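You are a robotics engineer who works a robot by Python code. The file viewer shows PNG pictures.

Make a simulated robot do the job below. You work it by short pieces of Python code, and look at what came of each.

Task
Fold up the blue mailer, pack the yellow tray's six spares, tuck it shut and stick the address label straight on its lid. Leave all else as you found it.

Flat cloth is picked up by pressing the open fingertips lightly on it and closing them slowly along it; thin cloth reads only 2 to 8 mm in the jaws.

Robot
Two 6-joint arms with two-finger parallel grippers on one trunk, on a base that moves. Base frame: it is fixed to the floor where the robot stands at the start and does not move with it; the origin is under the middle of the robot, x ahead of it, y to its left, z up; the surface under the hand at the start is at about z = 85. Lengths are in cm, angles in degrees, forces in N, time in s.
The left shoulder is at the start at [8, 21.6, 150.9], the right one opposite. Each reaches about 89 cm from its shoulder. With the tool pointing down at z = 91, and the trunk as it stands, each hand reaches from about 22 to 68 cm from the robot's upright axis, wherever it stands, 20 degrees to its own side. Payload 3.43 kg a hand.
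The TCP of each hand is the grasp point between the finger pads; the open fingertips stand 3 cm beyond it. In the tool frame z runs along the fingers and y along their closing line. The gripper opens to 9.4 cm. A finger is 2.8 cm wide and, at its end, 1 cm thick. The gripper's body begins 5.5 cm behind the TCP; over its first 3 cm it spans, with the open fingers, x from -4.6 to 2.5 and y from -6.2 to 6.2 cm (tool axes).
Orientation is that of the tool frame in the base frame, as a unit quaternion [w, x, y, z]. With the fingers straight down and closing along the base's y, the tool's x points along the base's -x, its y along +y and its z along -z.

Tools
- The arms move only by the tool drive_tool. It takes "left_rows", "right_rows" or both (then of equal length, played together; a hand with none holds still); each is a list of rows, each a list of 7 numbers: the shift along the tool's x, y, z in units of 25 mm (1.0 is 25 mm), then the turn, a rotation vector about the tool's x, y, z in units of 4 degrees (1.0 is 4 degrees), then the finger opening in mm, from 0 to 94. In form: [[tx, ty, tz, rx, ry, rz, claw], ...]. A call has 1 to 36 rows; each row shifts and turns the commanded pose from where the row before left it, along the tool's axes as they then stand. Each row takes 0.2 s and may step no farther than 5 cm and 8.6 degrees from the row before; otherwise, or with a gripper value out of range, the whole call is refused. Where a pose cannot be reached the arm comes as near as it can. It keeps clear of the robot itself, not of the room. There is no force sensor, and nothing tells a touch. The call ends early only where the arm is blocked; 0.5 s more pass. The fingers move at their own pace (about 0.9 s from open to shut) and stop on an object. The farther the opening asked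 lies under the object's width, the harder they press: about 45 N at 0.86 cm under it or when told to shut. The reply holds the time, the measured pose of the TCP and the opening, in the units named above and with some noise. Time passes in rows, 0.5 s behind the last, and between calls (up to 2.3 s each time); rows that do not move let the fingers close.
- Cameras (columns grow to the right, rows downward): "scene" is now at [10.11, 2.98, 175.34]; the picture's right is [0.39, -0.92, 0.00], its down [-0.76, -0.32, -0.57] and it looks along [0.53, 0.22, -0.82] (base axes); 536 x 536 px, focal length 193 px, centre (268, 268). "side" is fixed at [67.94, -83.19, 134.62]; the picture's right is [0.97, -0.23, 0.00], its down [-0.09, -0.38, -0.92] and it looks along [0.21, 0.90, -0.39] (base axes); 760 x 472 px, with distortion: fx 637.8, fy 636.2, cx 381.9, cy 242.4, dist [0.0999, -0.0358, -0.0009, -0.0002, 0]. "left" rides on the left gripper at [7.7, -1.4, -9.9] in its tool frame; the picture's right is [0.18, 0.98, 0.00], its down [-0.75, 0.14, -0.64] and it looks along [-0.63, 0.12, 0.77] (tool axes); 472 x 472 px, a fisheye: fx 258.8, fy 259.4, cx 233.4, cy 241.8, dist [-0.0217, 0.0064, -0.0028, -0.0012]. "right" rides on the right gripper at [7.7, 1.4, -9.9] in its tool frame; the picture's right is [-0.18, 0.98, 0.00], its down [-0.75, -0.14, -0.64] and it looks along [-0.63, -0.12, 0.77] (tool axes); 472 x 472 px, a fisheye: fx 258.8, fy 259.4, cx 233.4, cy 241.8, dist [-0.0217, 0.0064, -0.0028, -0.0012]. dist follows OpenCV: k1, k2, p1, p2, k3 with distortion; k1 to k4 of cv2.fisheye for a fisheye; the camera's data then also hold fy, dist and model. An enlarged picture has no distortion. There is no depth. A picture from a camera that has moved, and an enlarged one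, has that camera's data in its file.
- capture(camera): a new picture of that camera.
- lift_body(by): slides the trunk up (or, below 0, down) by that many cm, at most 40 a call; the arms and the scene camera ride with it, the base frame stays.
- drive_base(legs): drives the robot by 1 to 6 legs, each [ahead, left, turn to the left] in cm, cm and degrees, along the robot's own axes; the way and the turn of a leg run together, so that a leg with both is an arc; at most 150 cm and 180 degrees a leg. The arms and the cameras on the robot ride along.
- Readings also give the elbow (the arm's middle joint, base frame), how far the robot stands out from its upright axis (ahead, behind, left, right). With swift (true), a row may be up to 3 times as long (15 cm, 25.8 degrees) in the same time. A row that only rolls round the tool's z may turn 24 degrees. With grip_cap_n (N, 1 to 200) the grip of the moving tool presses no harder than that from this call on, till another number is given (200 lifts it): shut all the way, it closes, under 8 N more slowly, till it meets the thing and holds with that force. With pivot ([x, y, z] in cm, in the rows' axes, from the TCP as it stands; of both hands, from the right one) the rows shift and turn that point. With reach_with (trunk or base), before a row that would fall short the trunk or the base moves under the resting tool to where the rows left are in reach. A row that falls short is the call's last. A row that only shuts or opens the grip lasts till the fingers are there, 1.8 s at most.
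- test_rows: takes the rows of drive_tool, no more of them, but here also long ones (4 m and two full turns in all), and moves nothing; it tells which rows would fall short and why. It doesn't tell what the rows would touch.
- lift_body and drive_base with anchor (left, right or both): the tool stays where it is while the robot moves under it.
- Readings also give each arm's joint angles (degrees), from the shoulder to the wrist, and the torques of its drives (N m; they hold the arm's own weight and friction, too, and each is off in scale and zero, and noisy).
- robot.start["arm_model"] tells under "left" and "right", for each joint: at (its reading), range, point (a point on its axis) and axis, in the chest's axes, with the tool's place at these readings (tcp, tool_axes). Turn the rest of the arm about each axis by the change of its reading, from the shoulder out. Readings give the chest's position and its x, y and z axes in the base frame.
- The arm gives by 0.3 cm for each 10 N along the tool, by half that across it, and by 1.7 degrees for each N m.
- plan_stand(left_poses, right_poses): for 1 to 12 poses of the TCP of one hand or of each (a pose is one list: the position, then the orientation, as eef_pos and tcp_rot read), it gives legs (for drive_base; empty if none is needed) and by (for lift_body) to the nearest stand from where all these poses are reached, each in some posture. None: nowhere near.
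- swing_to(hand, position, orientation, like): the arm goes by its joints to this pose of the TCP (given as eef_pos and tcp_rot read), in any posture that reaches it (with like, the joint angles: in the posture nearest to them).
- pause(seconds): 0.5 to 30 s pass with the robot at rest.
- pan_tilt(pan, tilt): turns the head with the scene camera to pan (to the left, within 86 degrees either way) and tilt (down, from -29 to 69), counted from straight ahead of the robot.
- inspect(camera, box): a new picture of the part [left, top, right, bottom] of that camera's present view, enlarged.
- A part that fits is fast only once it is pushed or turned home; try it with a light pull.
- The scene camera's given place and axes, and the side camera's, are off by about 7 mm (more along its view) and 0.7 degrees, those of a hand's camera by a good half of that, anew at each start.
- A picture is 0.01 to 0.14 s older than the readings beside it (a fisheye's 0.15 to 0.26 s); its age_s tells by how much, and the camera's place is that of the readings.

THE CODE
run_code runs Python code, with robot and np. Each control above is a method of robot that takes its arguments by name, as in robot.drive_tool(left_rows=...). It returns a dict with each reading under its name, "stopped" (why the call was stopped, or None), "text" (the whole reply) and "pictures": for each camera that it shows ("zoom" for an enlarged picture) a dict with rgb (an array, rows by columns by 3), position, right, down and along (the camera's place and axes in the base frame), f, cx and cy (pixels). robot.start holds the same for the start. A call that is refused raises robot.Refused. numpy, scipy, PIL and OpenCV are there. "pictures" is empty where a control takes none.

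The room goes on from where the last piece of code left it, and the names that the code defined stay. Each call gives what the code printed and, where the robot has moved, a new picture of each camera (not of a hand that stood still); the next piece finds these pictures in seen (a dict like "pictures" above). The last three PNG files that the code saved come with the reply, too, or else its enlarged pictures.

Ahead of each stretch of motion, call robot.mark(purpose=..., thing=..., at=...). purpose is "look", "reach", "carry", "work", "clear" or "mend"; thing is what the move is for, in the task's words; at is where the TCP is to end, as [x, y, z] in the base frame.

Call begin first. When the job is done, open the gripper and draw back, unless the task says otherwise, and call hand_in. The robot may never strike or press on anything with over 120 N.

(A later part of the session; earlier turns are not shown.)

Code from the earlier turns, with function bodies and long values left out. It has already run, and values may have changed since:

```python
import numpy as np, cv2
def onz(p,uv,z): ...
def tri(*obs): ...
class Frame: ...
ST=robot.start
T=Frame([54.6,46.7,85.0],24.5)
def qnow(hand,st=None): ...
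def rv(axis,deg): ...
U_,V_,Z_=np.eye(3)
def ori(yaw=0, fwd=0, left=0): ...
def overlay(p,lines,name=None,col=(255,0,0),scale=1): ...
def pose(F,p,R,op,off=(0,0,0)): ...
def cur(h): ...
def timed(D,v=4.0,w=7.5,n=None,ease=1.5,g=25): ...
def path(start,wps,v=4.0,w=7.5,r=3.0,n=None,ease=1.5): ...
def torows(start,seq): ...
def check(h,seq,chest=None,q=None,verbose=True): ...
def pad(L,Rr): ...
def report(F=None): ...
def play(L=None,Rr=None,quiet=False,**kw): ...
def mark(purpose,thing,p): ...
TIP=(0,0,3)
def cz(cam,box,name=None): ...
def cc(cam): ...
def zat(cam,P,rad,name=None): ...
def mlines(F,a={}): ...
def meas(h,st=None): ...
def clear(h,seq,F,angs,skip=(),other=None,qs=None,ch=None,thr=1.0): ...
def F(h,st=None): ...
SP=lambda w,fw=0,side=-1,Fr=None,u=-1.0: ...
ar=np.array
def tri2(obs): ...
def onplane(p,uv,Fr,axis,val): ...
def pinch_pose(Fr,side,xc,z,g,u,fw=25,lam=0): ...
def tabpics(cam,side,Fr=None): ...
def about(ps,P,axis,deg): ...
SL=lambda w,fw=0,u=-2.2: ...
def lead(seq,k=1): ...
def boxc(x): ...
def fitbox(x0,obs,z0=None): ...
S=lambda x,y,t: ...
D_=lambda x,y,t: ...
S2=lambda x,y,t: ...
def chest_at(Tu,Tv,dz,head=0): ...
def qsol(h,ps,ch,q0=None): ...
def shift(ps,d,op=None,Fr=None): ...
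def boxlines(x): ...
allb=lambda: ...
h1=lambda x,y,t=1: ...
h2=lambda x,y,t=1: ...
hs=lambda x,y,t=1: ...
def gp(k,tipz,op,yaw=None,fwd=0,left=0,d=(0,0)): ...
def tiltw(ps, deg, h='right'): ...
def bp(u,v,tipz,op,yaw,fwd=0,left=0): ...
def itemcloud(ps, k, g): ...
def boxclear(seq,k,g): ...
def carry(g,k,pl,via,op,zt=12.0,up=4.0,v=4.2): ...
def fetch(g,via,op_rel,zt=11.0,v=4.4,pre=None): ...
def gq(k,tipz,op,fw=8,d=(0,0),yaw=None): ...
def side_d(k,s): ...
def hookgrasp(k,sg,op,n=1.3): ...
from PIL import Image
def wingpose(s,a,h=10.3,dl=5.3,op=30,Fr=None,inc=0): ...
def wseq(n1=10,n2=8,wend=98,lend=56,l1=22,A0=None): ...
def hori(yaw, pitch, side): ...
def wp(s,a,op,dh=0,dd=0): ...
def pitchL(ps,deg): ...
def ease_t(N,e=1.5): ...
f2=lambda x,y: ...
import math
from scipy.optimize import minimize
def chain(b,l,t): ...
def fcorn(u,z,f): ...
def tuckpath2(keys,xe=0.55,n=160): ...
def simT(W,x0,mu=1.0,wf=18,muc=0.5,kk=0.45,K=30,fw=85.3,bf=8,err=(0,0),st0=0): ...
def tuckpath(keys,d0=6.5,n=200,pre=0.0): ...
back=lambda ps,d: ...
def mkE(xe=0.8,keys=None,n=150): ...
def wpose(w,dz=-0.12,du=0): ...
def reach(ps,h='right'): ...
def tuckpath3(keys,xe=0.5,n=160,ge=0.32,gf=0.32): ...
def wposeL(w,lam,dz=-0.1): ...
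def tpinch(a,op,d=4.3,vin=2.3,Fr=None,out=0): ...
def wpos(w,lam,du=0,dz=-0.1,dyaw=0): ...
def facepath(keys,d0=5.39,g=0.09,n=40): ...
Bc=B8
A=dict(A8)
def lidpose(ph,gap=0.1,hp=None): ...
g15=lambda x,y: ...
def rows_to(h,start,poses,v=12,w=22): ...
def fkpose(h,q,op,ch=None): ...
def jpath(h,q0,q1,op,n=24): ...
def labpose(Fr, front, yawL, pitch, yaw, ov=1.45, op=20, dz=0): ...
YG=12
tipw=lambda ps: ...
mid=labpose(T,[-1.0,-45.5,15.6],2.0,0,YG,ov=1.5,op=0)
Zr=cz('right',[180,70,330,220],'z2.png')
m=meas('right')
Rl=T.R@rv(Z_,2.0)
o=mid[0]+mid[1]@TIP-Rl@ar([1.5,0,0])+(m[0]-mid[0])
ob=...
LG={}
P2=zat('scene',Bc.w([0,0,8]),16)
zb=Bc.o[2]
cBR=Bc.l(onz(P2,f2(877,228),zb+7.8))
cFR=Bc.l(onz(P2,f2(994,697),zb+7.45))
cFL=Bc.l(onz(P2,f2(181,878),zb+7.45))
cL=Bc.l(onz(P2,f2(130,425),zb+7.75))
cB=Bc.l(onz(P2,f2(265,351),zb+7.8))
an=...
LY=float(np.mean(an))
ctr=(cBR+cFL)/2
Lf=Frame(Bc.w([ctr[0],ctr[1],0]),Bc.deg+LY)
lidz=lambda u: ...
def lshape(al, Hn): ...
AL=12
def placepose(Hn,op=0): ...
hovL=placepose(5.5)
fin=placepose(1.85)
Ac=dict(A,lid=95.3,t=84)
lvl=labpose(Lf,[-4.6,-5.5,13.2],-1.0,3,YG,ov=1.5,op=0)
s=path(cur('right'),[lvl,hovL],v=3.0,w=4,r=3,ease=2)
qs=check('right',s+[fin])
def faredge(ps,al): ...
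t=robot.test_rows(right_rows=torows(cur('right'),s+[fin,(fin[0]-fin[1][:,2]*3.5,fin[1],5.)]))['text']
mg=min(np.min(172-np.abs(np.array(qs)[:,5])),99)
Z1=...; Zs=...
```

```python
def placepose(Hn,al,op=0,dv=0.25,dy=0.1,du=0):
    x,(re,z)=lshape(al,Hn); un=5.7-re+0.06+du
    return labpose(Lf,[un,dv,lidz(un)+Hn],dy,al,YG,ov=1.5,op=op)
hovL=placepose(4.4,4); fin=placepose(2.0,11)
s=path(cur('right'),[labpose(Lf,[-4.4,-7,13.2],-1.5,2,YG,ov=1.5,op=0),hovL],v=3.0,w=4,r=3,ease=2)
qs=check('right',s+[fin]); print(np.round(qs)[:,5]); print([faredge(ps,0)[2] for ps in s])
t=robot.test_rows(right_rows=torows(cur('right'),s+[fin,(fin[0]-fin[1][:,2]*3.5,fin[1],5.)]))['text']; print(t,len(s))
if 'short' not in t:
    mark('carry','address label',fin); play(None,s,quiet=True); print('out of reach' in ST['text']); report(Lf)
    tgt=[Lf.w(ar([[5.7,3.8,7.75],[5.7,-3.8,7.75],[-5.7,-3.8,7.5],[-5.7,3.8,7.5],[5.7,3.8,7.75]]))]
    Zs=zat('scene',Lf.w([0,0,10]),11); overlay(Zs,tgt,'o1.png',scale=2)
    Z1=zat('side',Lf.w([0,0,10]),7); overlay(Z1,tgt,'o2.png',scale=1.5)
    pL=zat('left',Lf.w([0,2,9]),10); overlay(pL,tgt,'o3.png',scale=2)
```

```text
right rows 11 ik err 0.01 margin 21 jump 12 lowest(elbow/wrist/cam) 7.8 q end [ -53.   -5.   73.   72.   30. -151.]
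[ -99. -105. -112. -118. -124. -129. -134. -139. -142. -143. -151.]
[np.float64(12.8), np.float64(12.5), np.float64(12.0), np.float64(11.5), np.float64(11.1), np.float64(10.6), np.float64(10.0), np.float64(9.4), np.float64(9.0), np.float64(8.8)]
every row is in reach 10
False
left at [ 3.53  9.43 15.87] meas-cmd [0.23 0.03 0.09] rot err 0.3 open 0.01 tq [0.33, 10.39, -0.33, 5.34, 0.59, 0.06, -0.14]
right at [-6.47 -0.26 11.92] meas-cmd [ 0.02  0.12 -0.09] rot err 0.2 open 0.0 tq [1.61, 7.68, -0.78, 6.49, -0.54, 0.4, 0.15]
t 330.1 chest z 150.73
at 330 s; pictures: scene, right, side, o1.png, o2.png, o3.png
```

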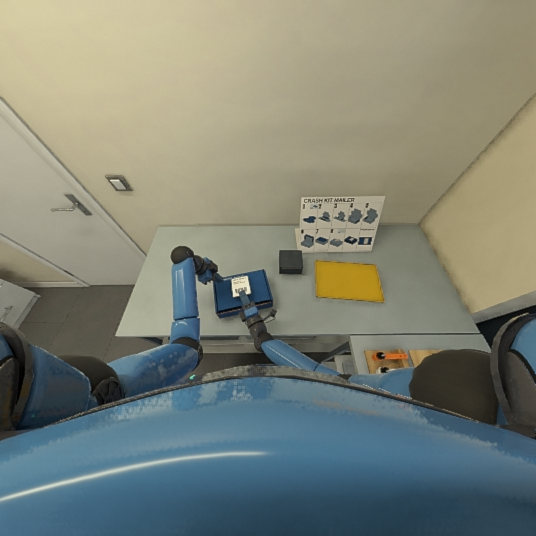

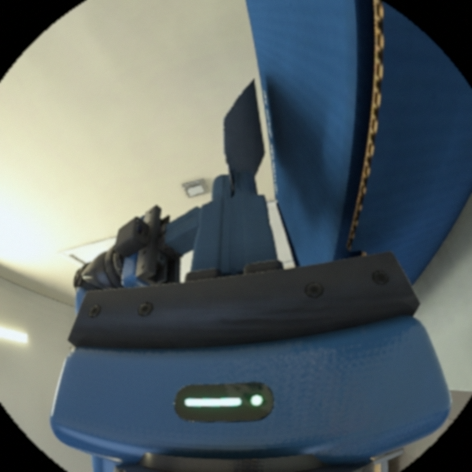

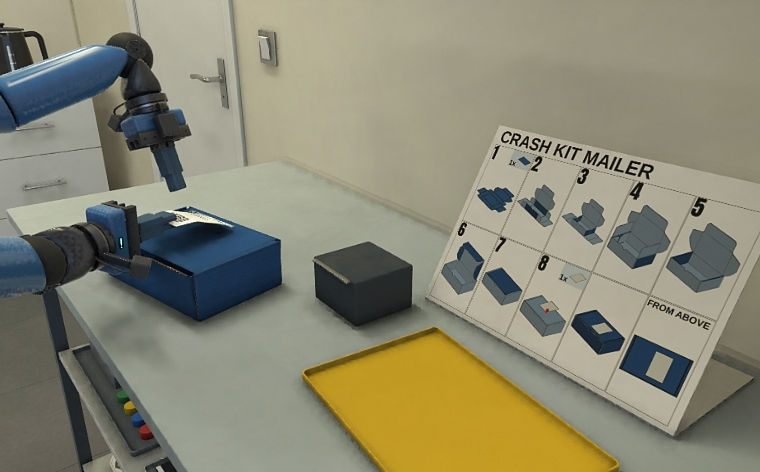

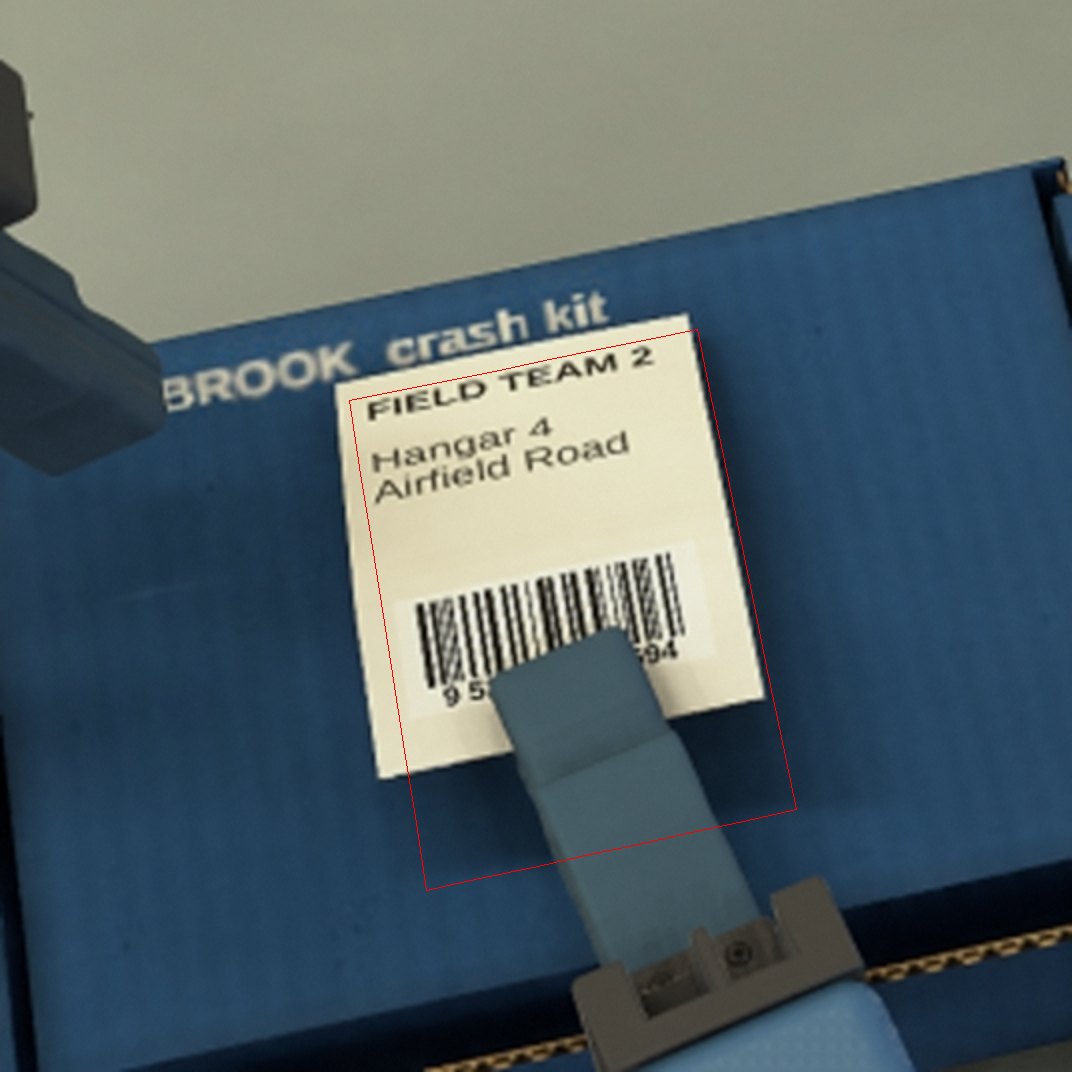

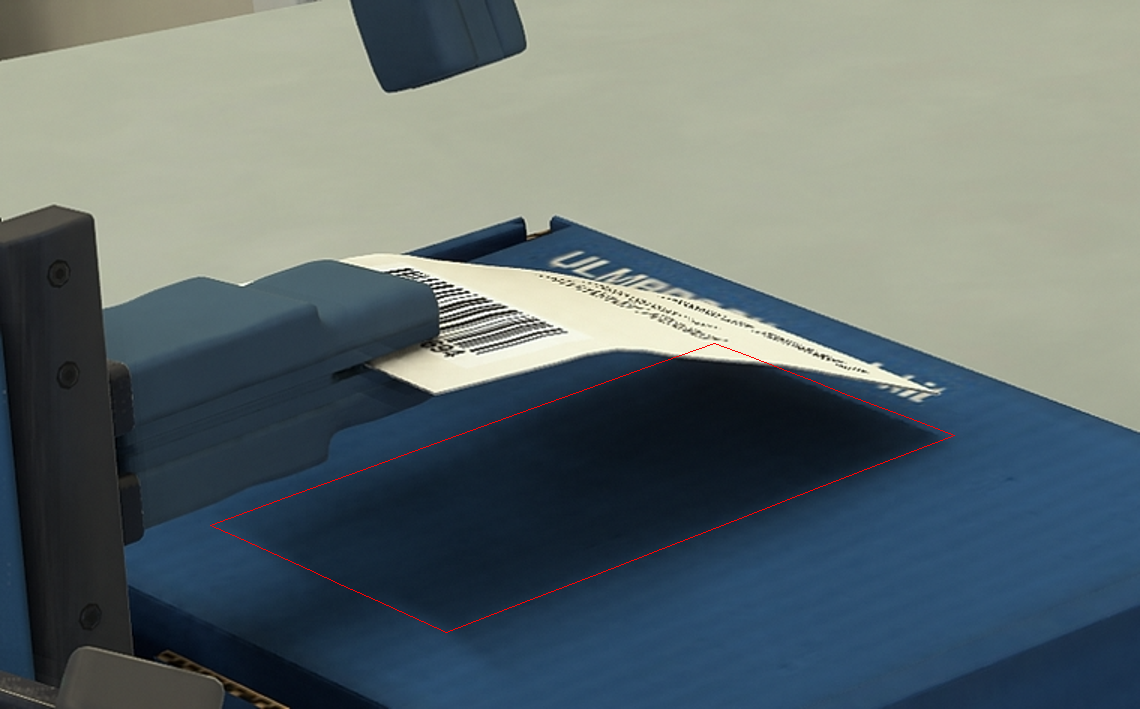

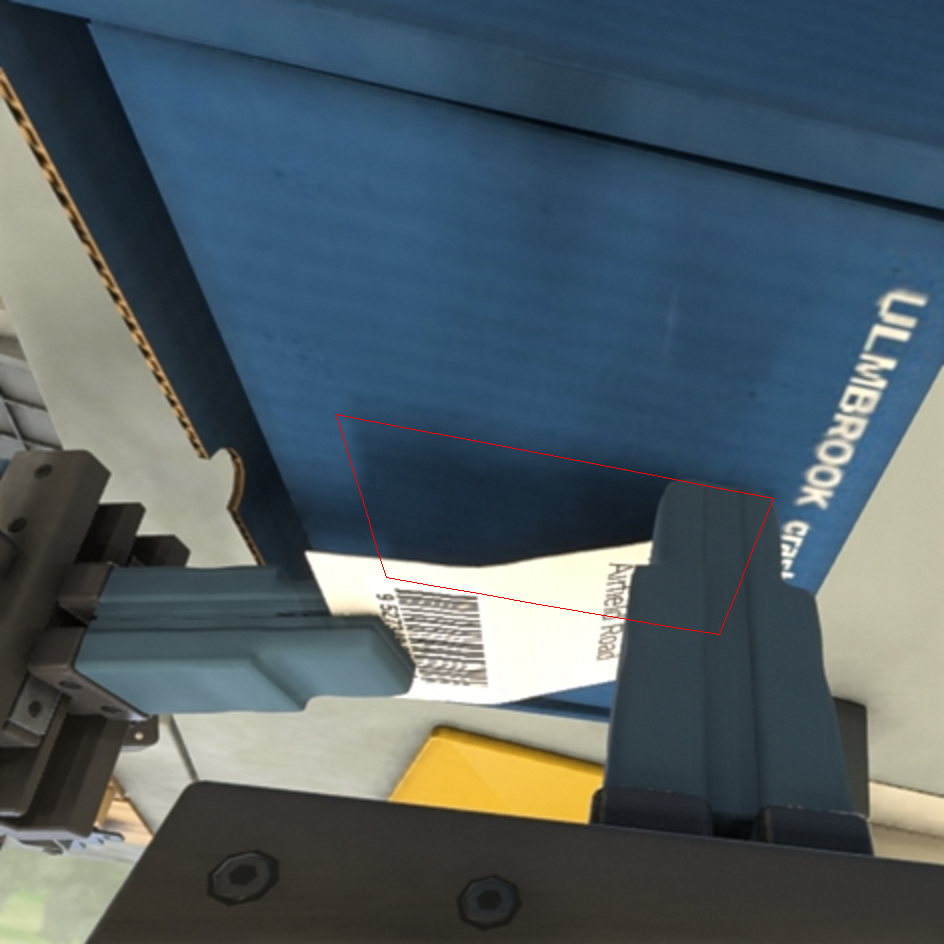

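```python
X,res=tri((Zs,f2(688,314)),(Z1,g15(940,393))); print('BR',Lf.l(X),res); zf=X[2]
X,res=tri((Zs,f2(765,698)),(Z1,g15(435,393))); print('FR',Lf.l(X),res); zn=X[2]
cc4=[Lf.l(onz(Zs,f2(*uv),z)) for uv,z in (((688,314),zf),((335,384),zf),((765,698),zn),((379,779),zn))]; print(np.round(cc4,2))
yaws=[np.degrees(np.arctan2(-(cc4[1]-cc4[0])[0],(cc4[1]-cc4[0])[1])),np.degrees(np.arctan2(-(cc4[3]-cc4[2])[0],(cc4[3]-cc4[2])[1])),np.degrees(np.arctan2(*((cc4[0]+cc4[1]-cc4[2]-cc4[3])[[1,0]])))]; print(np.round(yaws,2),np.mean(cc4,0))
```

```text
BR [ 5.59 -3.66  8.64] [0.02, 0.02]
FR [-5.17 -3.61 11.92] [0.01, 0.01]
[[ 5.61 -3.66  8.64]
 [ 5.66  3.97  8.64]
 [-5.16 -3.61 11.92]
 [-5.11  4.   11.92]]
[-0.38 -0.33 -0.19] [ 0.25  0.17 10.28]
at 330 s; pictures: none, as the robot has not moved
```

```python
kw=dict(dv=0.08,dy=0.4,du=0.05)
DD=[cur('right')]+[placepose(h_,a_,**kw) for h_,a_ in ((3.7,4.3),(3.3,5),(2.9,6.5),(2.5,8.5),(2.2,10),(2.0,11))]
sR=timed(DD,v=0.7,w=2.5,ease=1); fin=DD[-1]
RP=ori(-90,0,0)
def presspose(u,dz,op=0,v=0): return pose(Lf,[u,v,lidz(u)+dz],rv(V_,-1.3)@RP,op,TIP)
abv=presspose(4.0,2.2)
sL=path(cur('left'),[shift(abv,[0,2.5,1.6],Fr=Lf),abv],v=2.2,w=5,r=2,ease=1.5,n=len(sR)+1)
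ql=check('left',sL+[presspose(4,0),presspose(-3.8,0),presspose(-3.8,2)]); qs=check('right',sR)
clear('left',sL,Bc,Ac,qs=ql,other=(sR,qs),thr=1.0)
L_,R_=pad(sL,sR); t=robot.test_rows(left_rows=torows(cur('left'),L_),right_rows=torows(cur('right'),R_))['text']; print(t,len(L_))
if 'short' not in t:
    mark('carry','address label',fin); play(sL,sR,quiet=True); print('out of reach' in ST['text']); report(Lf); print(F('right'))
    Zs=zat('scene',Lf.w([0,0,10]),11); overlay(Zs,tgt,'o1.png',scale=2)
    Z1=zat('side',Lf.w([0,0,9]),6); overlay(Z1,tgt,'o2.png',scale=1.5)
    Zr=cz('right',[170,50,330,260],'z2.png')
```

```text
left rows 11 ik err 0.01 margin 13 jump 15 lowest(elbow/wrist/cam) 19.2 q end [ -16.    6.   97.   -1. -101.  -61.]
right rows 5 ik err 0.01 margin 21 jump 5 lowest(elbow/wrist/cam) 7.8 q end [ -53.   -5.   73.   71.   29. -151.]
left clearance {'bench': (10.2, 7), 'other hand': (6.4, 6)}
every row is in reach 8
False
left at [ 3.92 -0.03 13.01] meas-cmd [-0.02 -0.03  0.11] rot err 0.4 open 0.01 tq [0.51, 11.87, -0.1, 5.42, 0.23, 0.02, -0.07]
right at [-6.7 -0.5  9.8] meas-cmd [0.11 0.05 0.03] rot err 0.4 open 0.0 tq [1.44, 7.98, -1.01, 6.21, -0.54, 0.17, 0.13]
t 332.0 chest z 150.73
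[ 0.05 -0.5   0.1 ]
at 332 s; pictures: scene, right, left, side, o1.png, o2.png, z2.png
```

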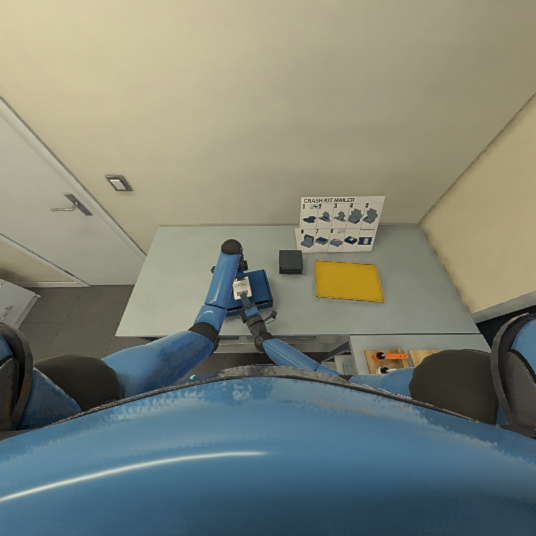

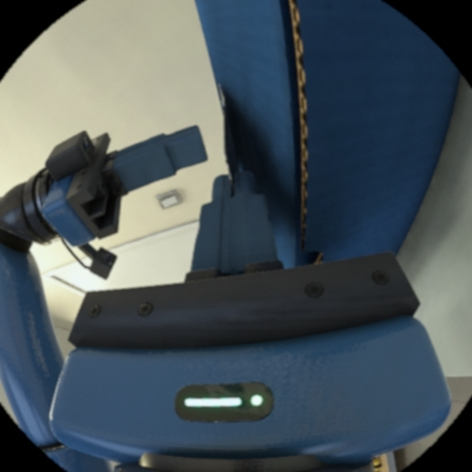

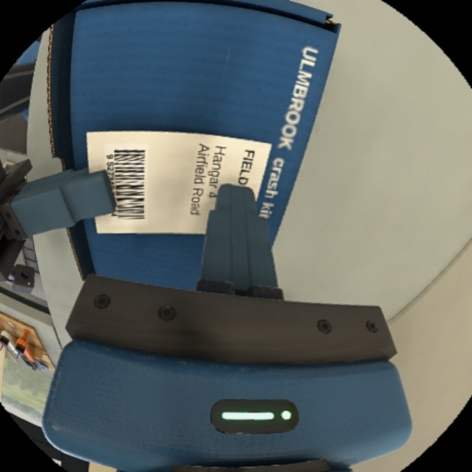

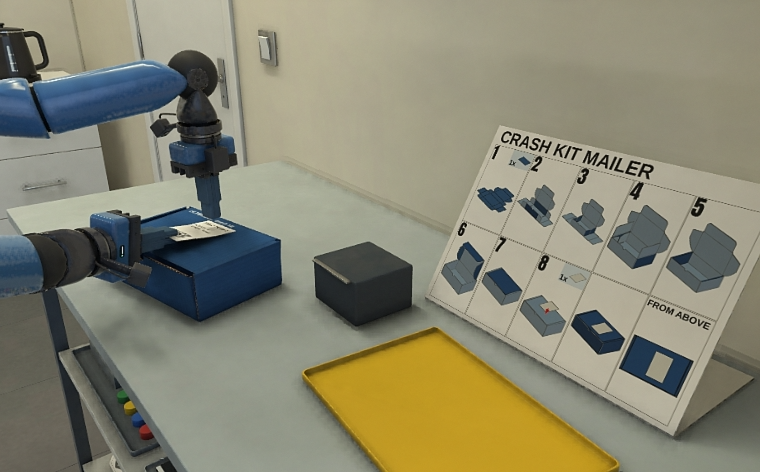

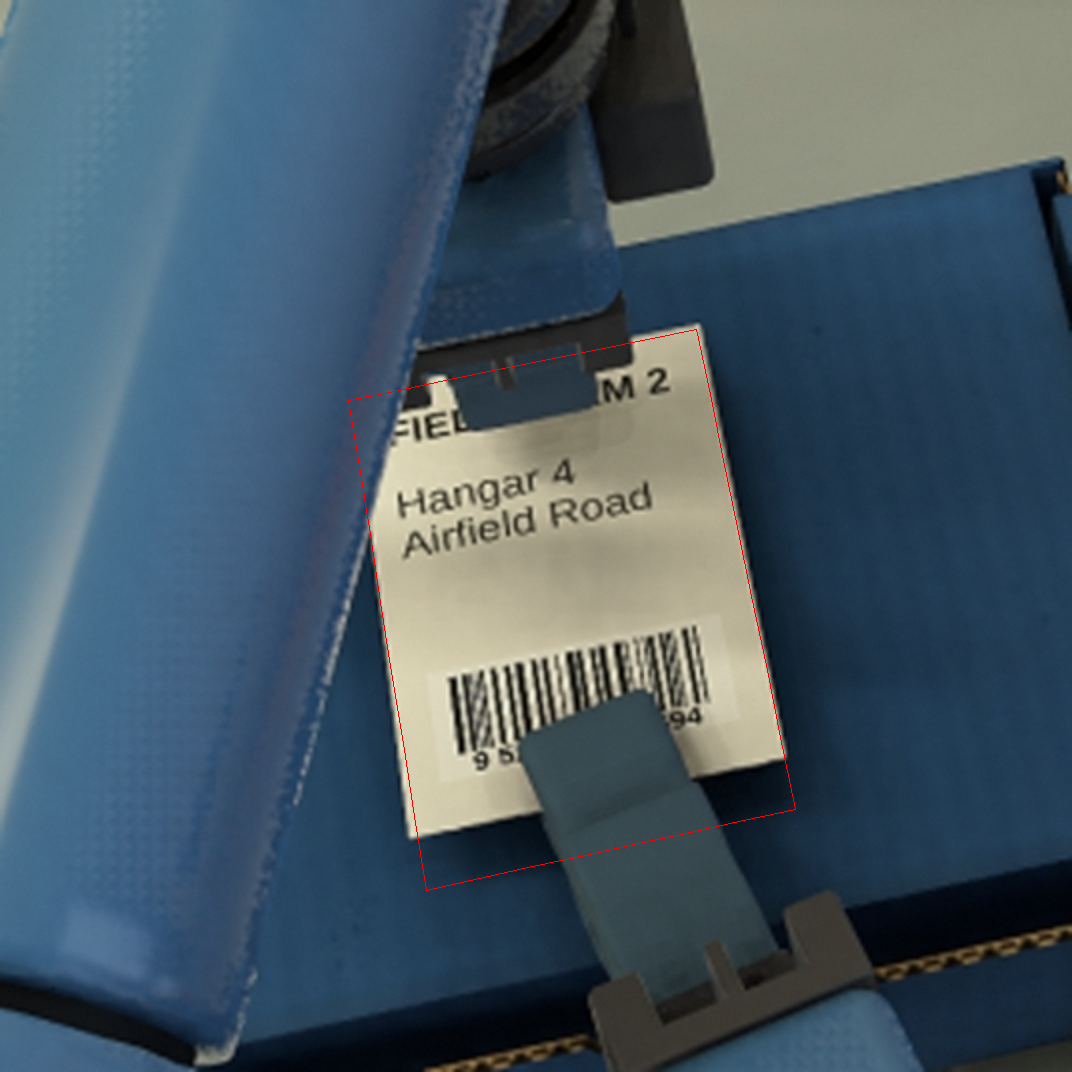

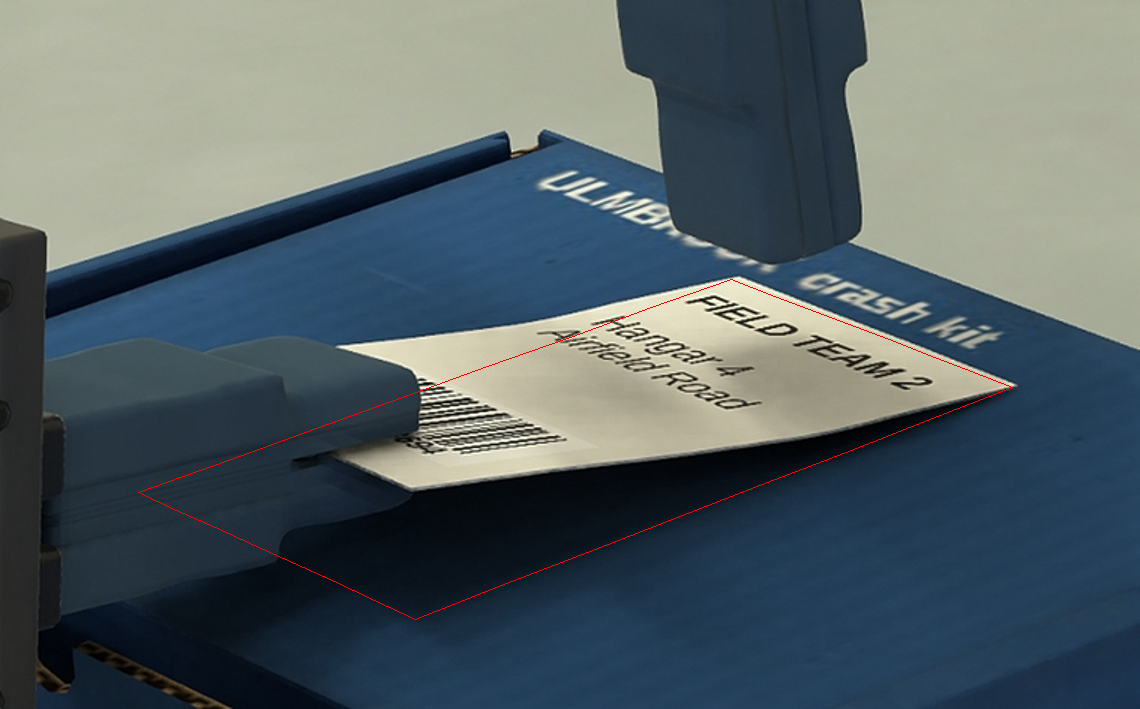

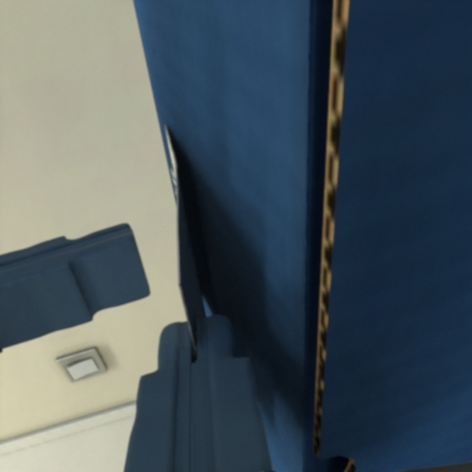

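```python
pr=presspose(3.9,-0.5)
s=path(cur('left'),[presspose(3.9,0.7)],v=1.5,ease=0.5); s+=path(s[-1],[pr],v=0.6,ease=0.5)
mark('work','address label',pr); play(s,None,quiet=True); report(Lf); print(F('left'),F('right'))
Z1=zat('side',Lf.w([0,0,9]),6); overlay(Z1,tgt,'o2.png',scale=1.5)
pL=zat('left',Lf.w([0,0,7.7]),9); overlay(pL,tgt,'o3.png',scale=2)
```

```text
left at [ 3.93 -0.07 10.86] meas-cmd [ 0.1  -0.07  0.66] rot err 0.3 open 0.01 tq [0.71, 8.7, -0.23, 3.17, -0.35, 0.5, -0.1]
right at [-6.7  -0.5   9.82] meas-cmd [0.11 0.05 0.05] rot err 0.4 open 0.0 tq [1.37, 7.9, -0.89, 6.1, -0.62, 0.19, 0.11]
t 333.2 chest z 150.74
[-2.18 -0.96  8.26] [ 0.4  -0.35  0.03]
at 333 s; pictures: scene, left, side, o2.png, o3.png
```

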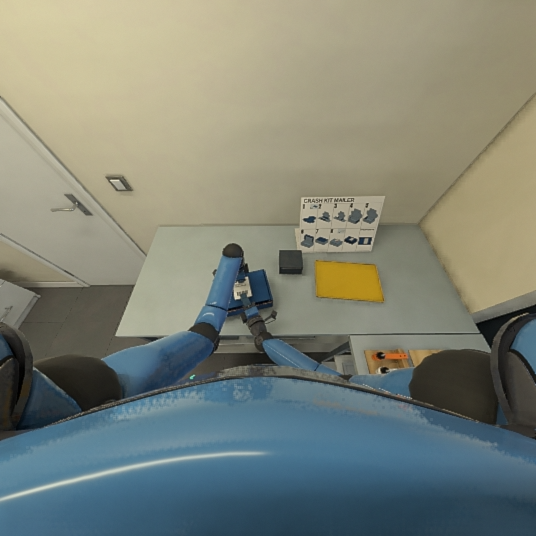

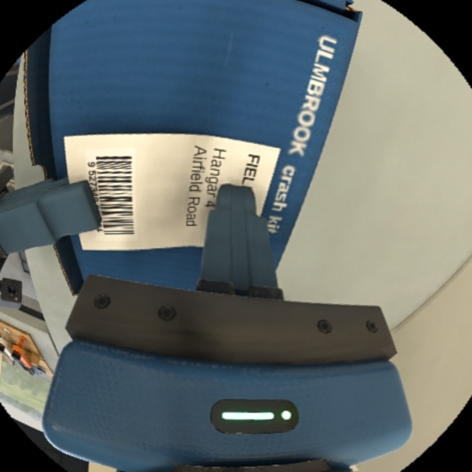

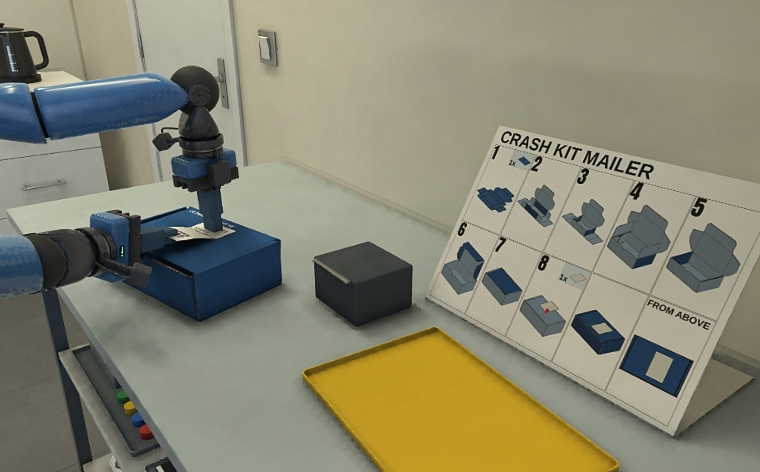

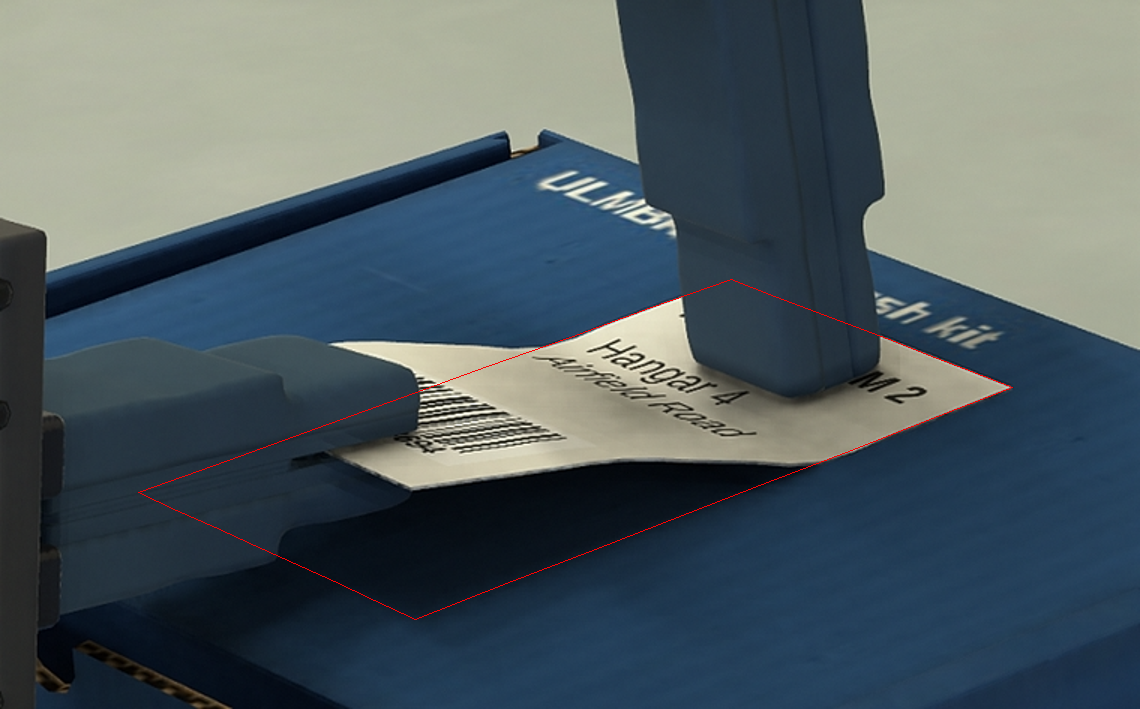

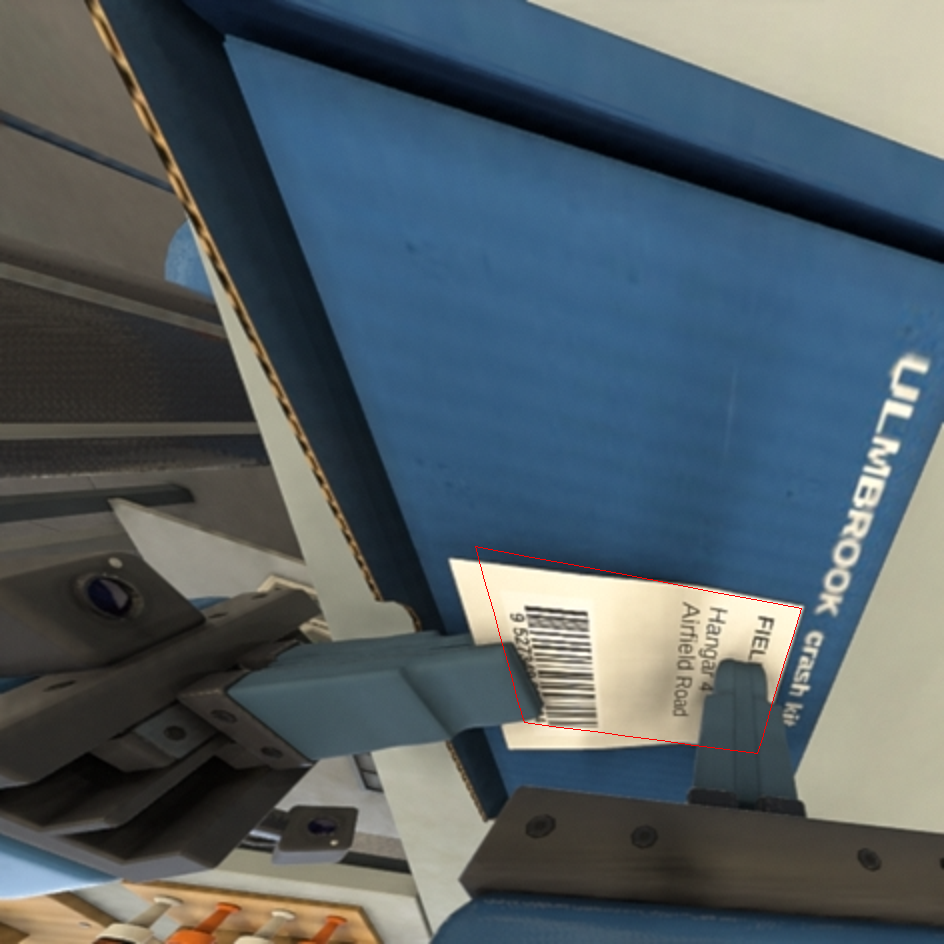

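```python
c=cur('right'); c1=(c[0],c[1],7.)
out1=(c[0]-c[1][:,2]*2.9,c[1],7.)
park=pose(T,[-12,-48,16],hori(14,4,-1),50,TIP)
s=path(c1,[out1],v=1.3,ease=1)
s2=path(s[-1],[shift(out1,[-0.6,-5,2.0],Fr=Lf),park],v=3.6,w=5,r=2.5,ease=1.5); s2=[(p,R,7. if i<2 else 50.) for i,(p,R,o) in enumerate(s2)]
qs=check('right',s+s2); print(np.round(qs)[:,3:].T); clear('right',s+s2,Bc,Ac,qs=qs,other=([cur('left')],[qnow('left')]),thr=1.0)
t=robot.test_rows(right_rows=torows(cur('right'),s+s2))['text']; print(t)
if 'short' not in t:
    mark('clear','address label',park); play(None,[c1],quiet=True); play(None,s+s2,quiet=True); print('out of reach' in ST['text']); report(Lf); print(F('left'))
    Z1=zat('side',Lf.w([0,0,9]),6); overlay(Z1,tgt,'o2.png',scale=1.5)
    pL=cc('left'); overlay(pL,tgt,'o3.png',scale=2)
```

```text
right rows 12 ik err 0.01 margin 16 jump 15 lowest(elbow/wrist/cam) 7.9 q end [ -22.  -30.   99.   25.   19. -113.]
[[  72.   73.   74.   75.   75.   74.   71.   65.   57.   46.   31.   25.]
 [  29.   30.   31.   31.   30.   25.   23.   22.   21.   20.   19.   19.]
 [-151. -153. -154. -154. -155. -156. -153. -149. -142. -132. -119. -113.]]
right clearance {('f', 'fin+'): (0.6, 0), ('lid', 'tip+'): (0.5, 0), ('lid', 'fin+'): (0.6, 0), ('t', 'fin+'): (0.6, 0), 'bench': (6.0, 0), 'other hand': (5.5, 0)}
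every row is in reach
False
left at [ 3.93 -0.07 10.85] meas-cmd [ 0.1  -0.07  0.65] rot err 0.2 open 0.01 tq [0.92, 8.86, 0.16, 3.64, -0.12, 0.06, -0.03]
right at [-14.5  -20.55  15.83] meas-cmd [-0.13  0.06 -0.07] rot err 0.4 open 5.07 tq [1.18, 0.16, -0.83, 6.33, -0.09, 0.87, 0.13]
t 337.8 chest z 150.65
[-0.13 -1.1   5.42]
at 338 s; pictures: scene, right, side, o2.png, o3.png
```

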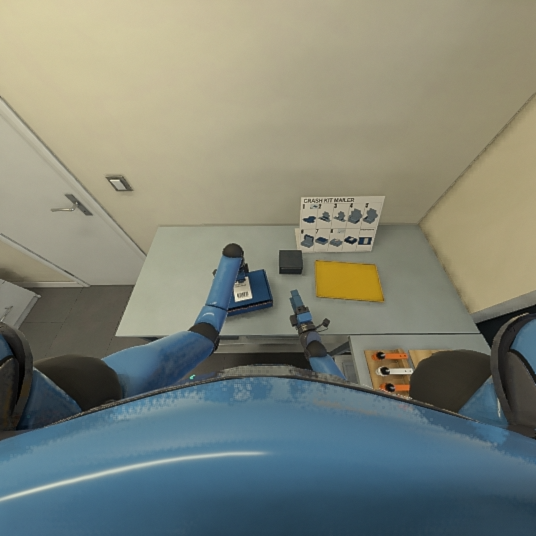

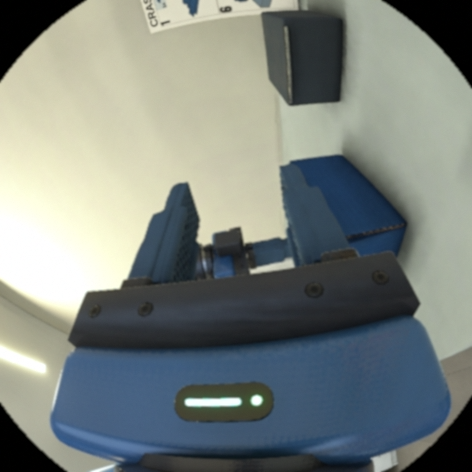

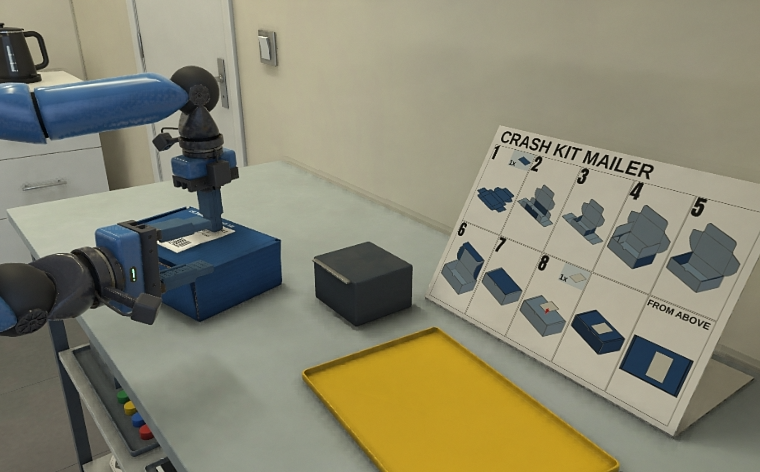

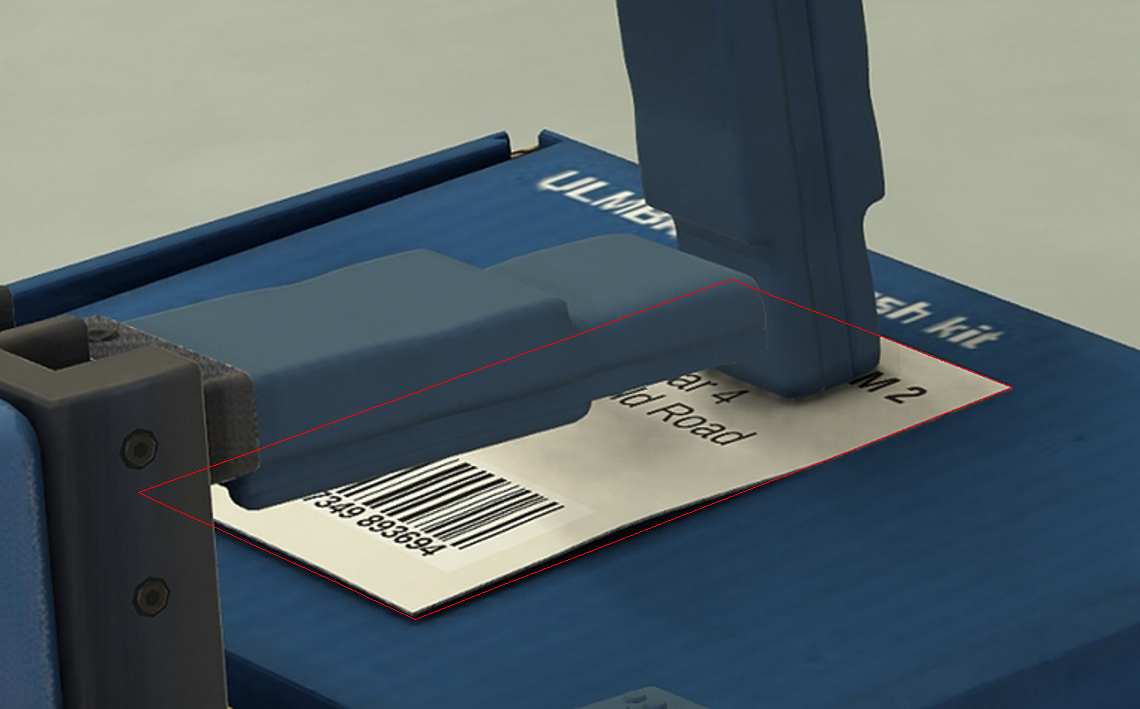

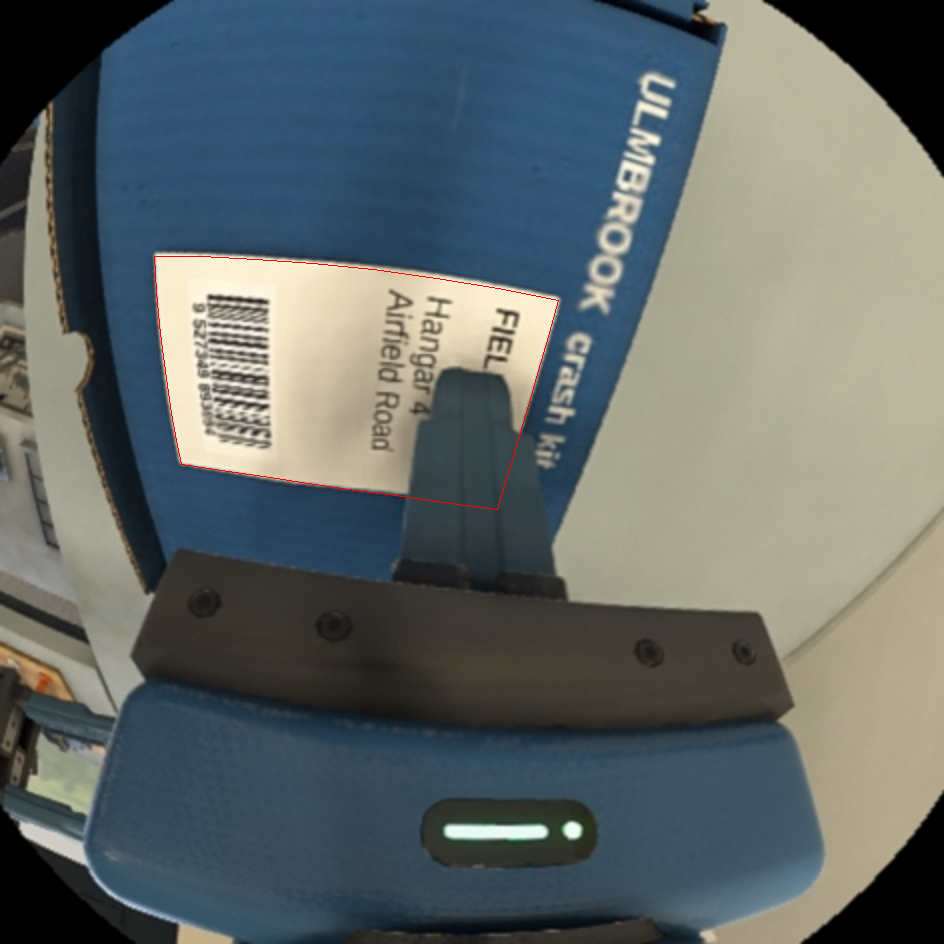

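```python
def hop(u0,u1,dzp=-0.8):
    a=presspose(u0,dzp); b=presspose(u1,dzp)
    s=[presspose(u0-0.05,0.55),presspose((u0+u1)/2,1.3),presspose(u1+0.1,0.9),presspose(u1,0.1),presspose(u1,-0.45),b,b]
    return s
s=hop(3.9,0.0)+hop(0.0,-3.9)
t=robot.test_rows(left_rows=torows(cur('left'),s))['text']; print(t); check('left',s)
if 'short' not in t:
    mark('work','address label',s[-1]); play(s[:7],None,quiet=True); print(F('left'),Lf.l(tipw(meas('left'))))
    Z1=zat('side',Lf.w([0,0,8]),5); overlay(Z1,tgt,'o1.png',scale=1.5)
    play(s[7:],None,quiet=True); print(F('left'),Lf.l(tipw(meas('left'))))
    Z1=zat('side',Lf.w([0,0,8]),5); overlay(Z1,tgt,'o2.png',scale=1.5)
    pL=cc('left'); overlay(pL,tgt,'o3.png',scale=2)
```

```text
every row is in reach
left rows 14 ik err 0.01 margin 15 jump 5 lowest(elbow/wrist/cam) 18.4 q end [-16.   6.  92.  -1. -97. -61.]
[-1.58  1.94  9.85] [ 0.1  -0.12  7.56]
[0.08 1.7  9.6 ] [-3.86 -0.22  7.43]
at 341 s; pictures: scene, left, side, o1.png, o2.png, o3.png
```

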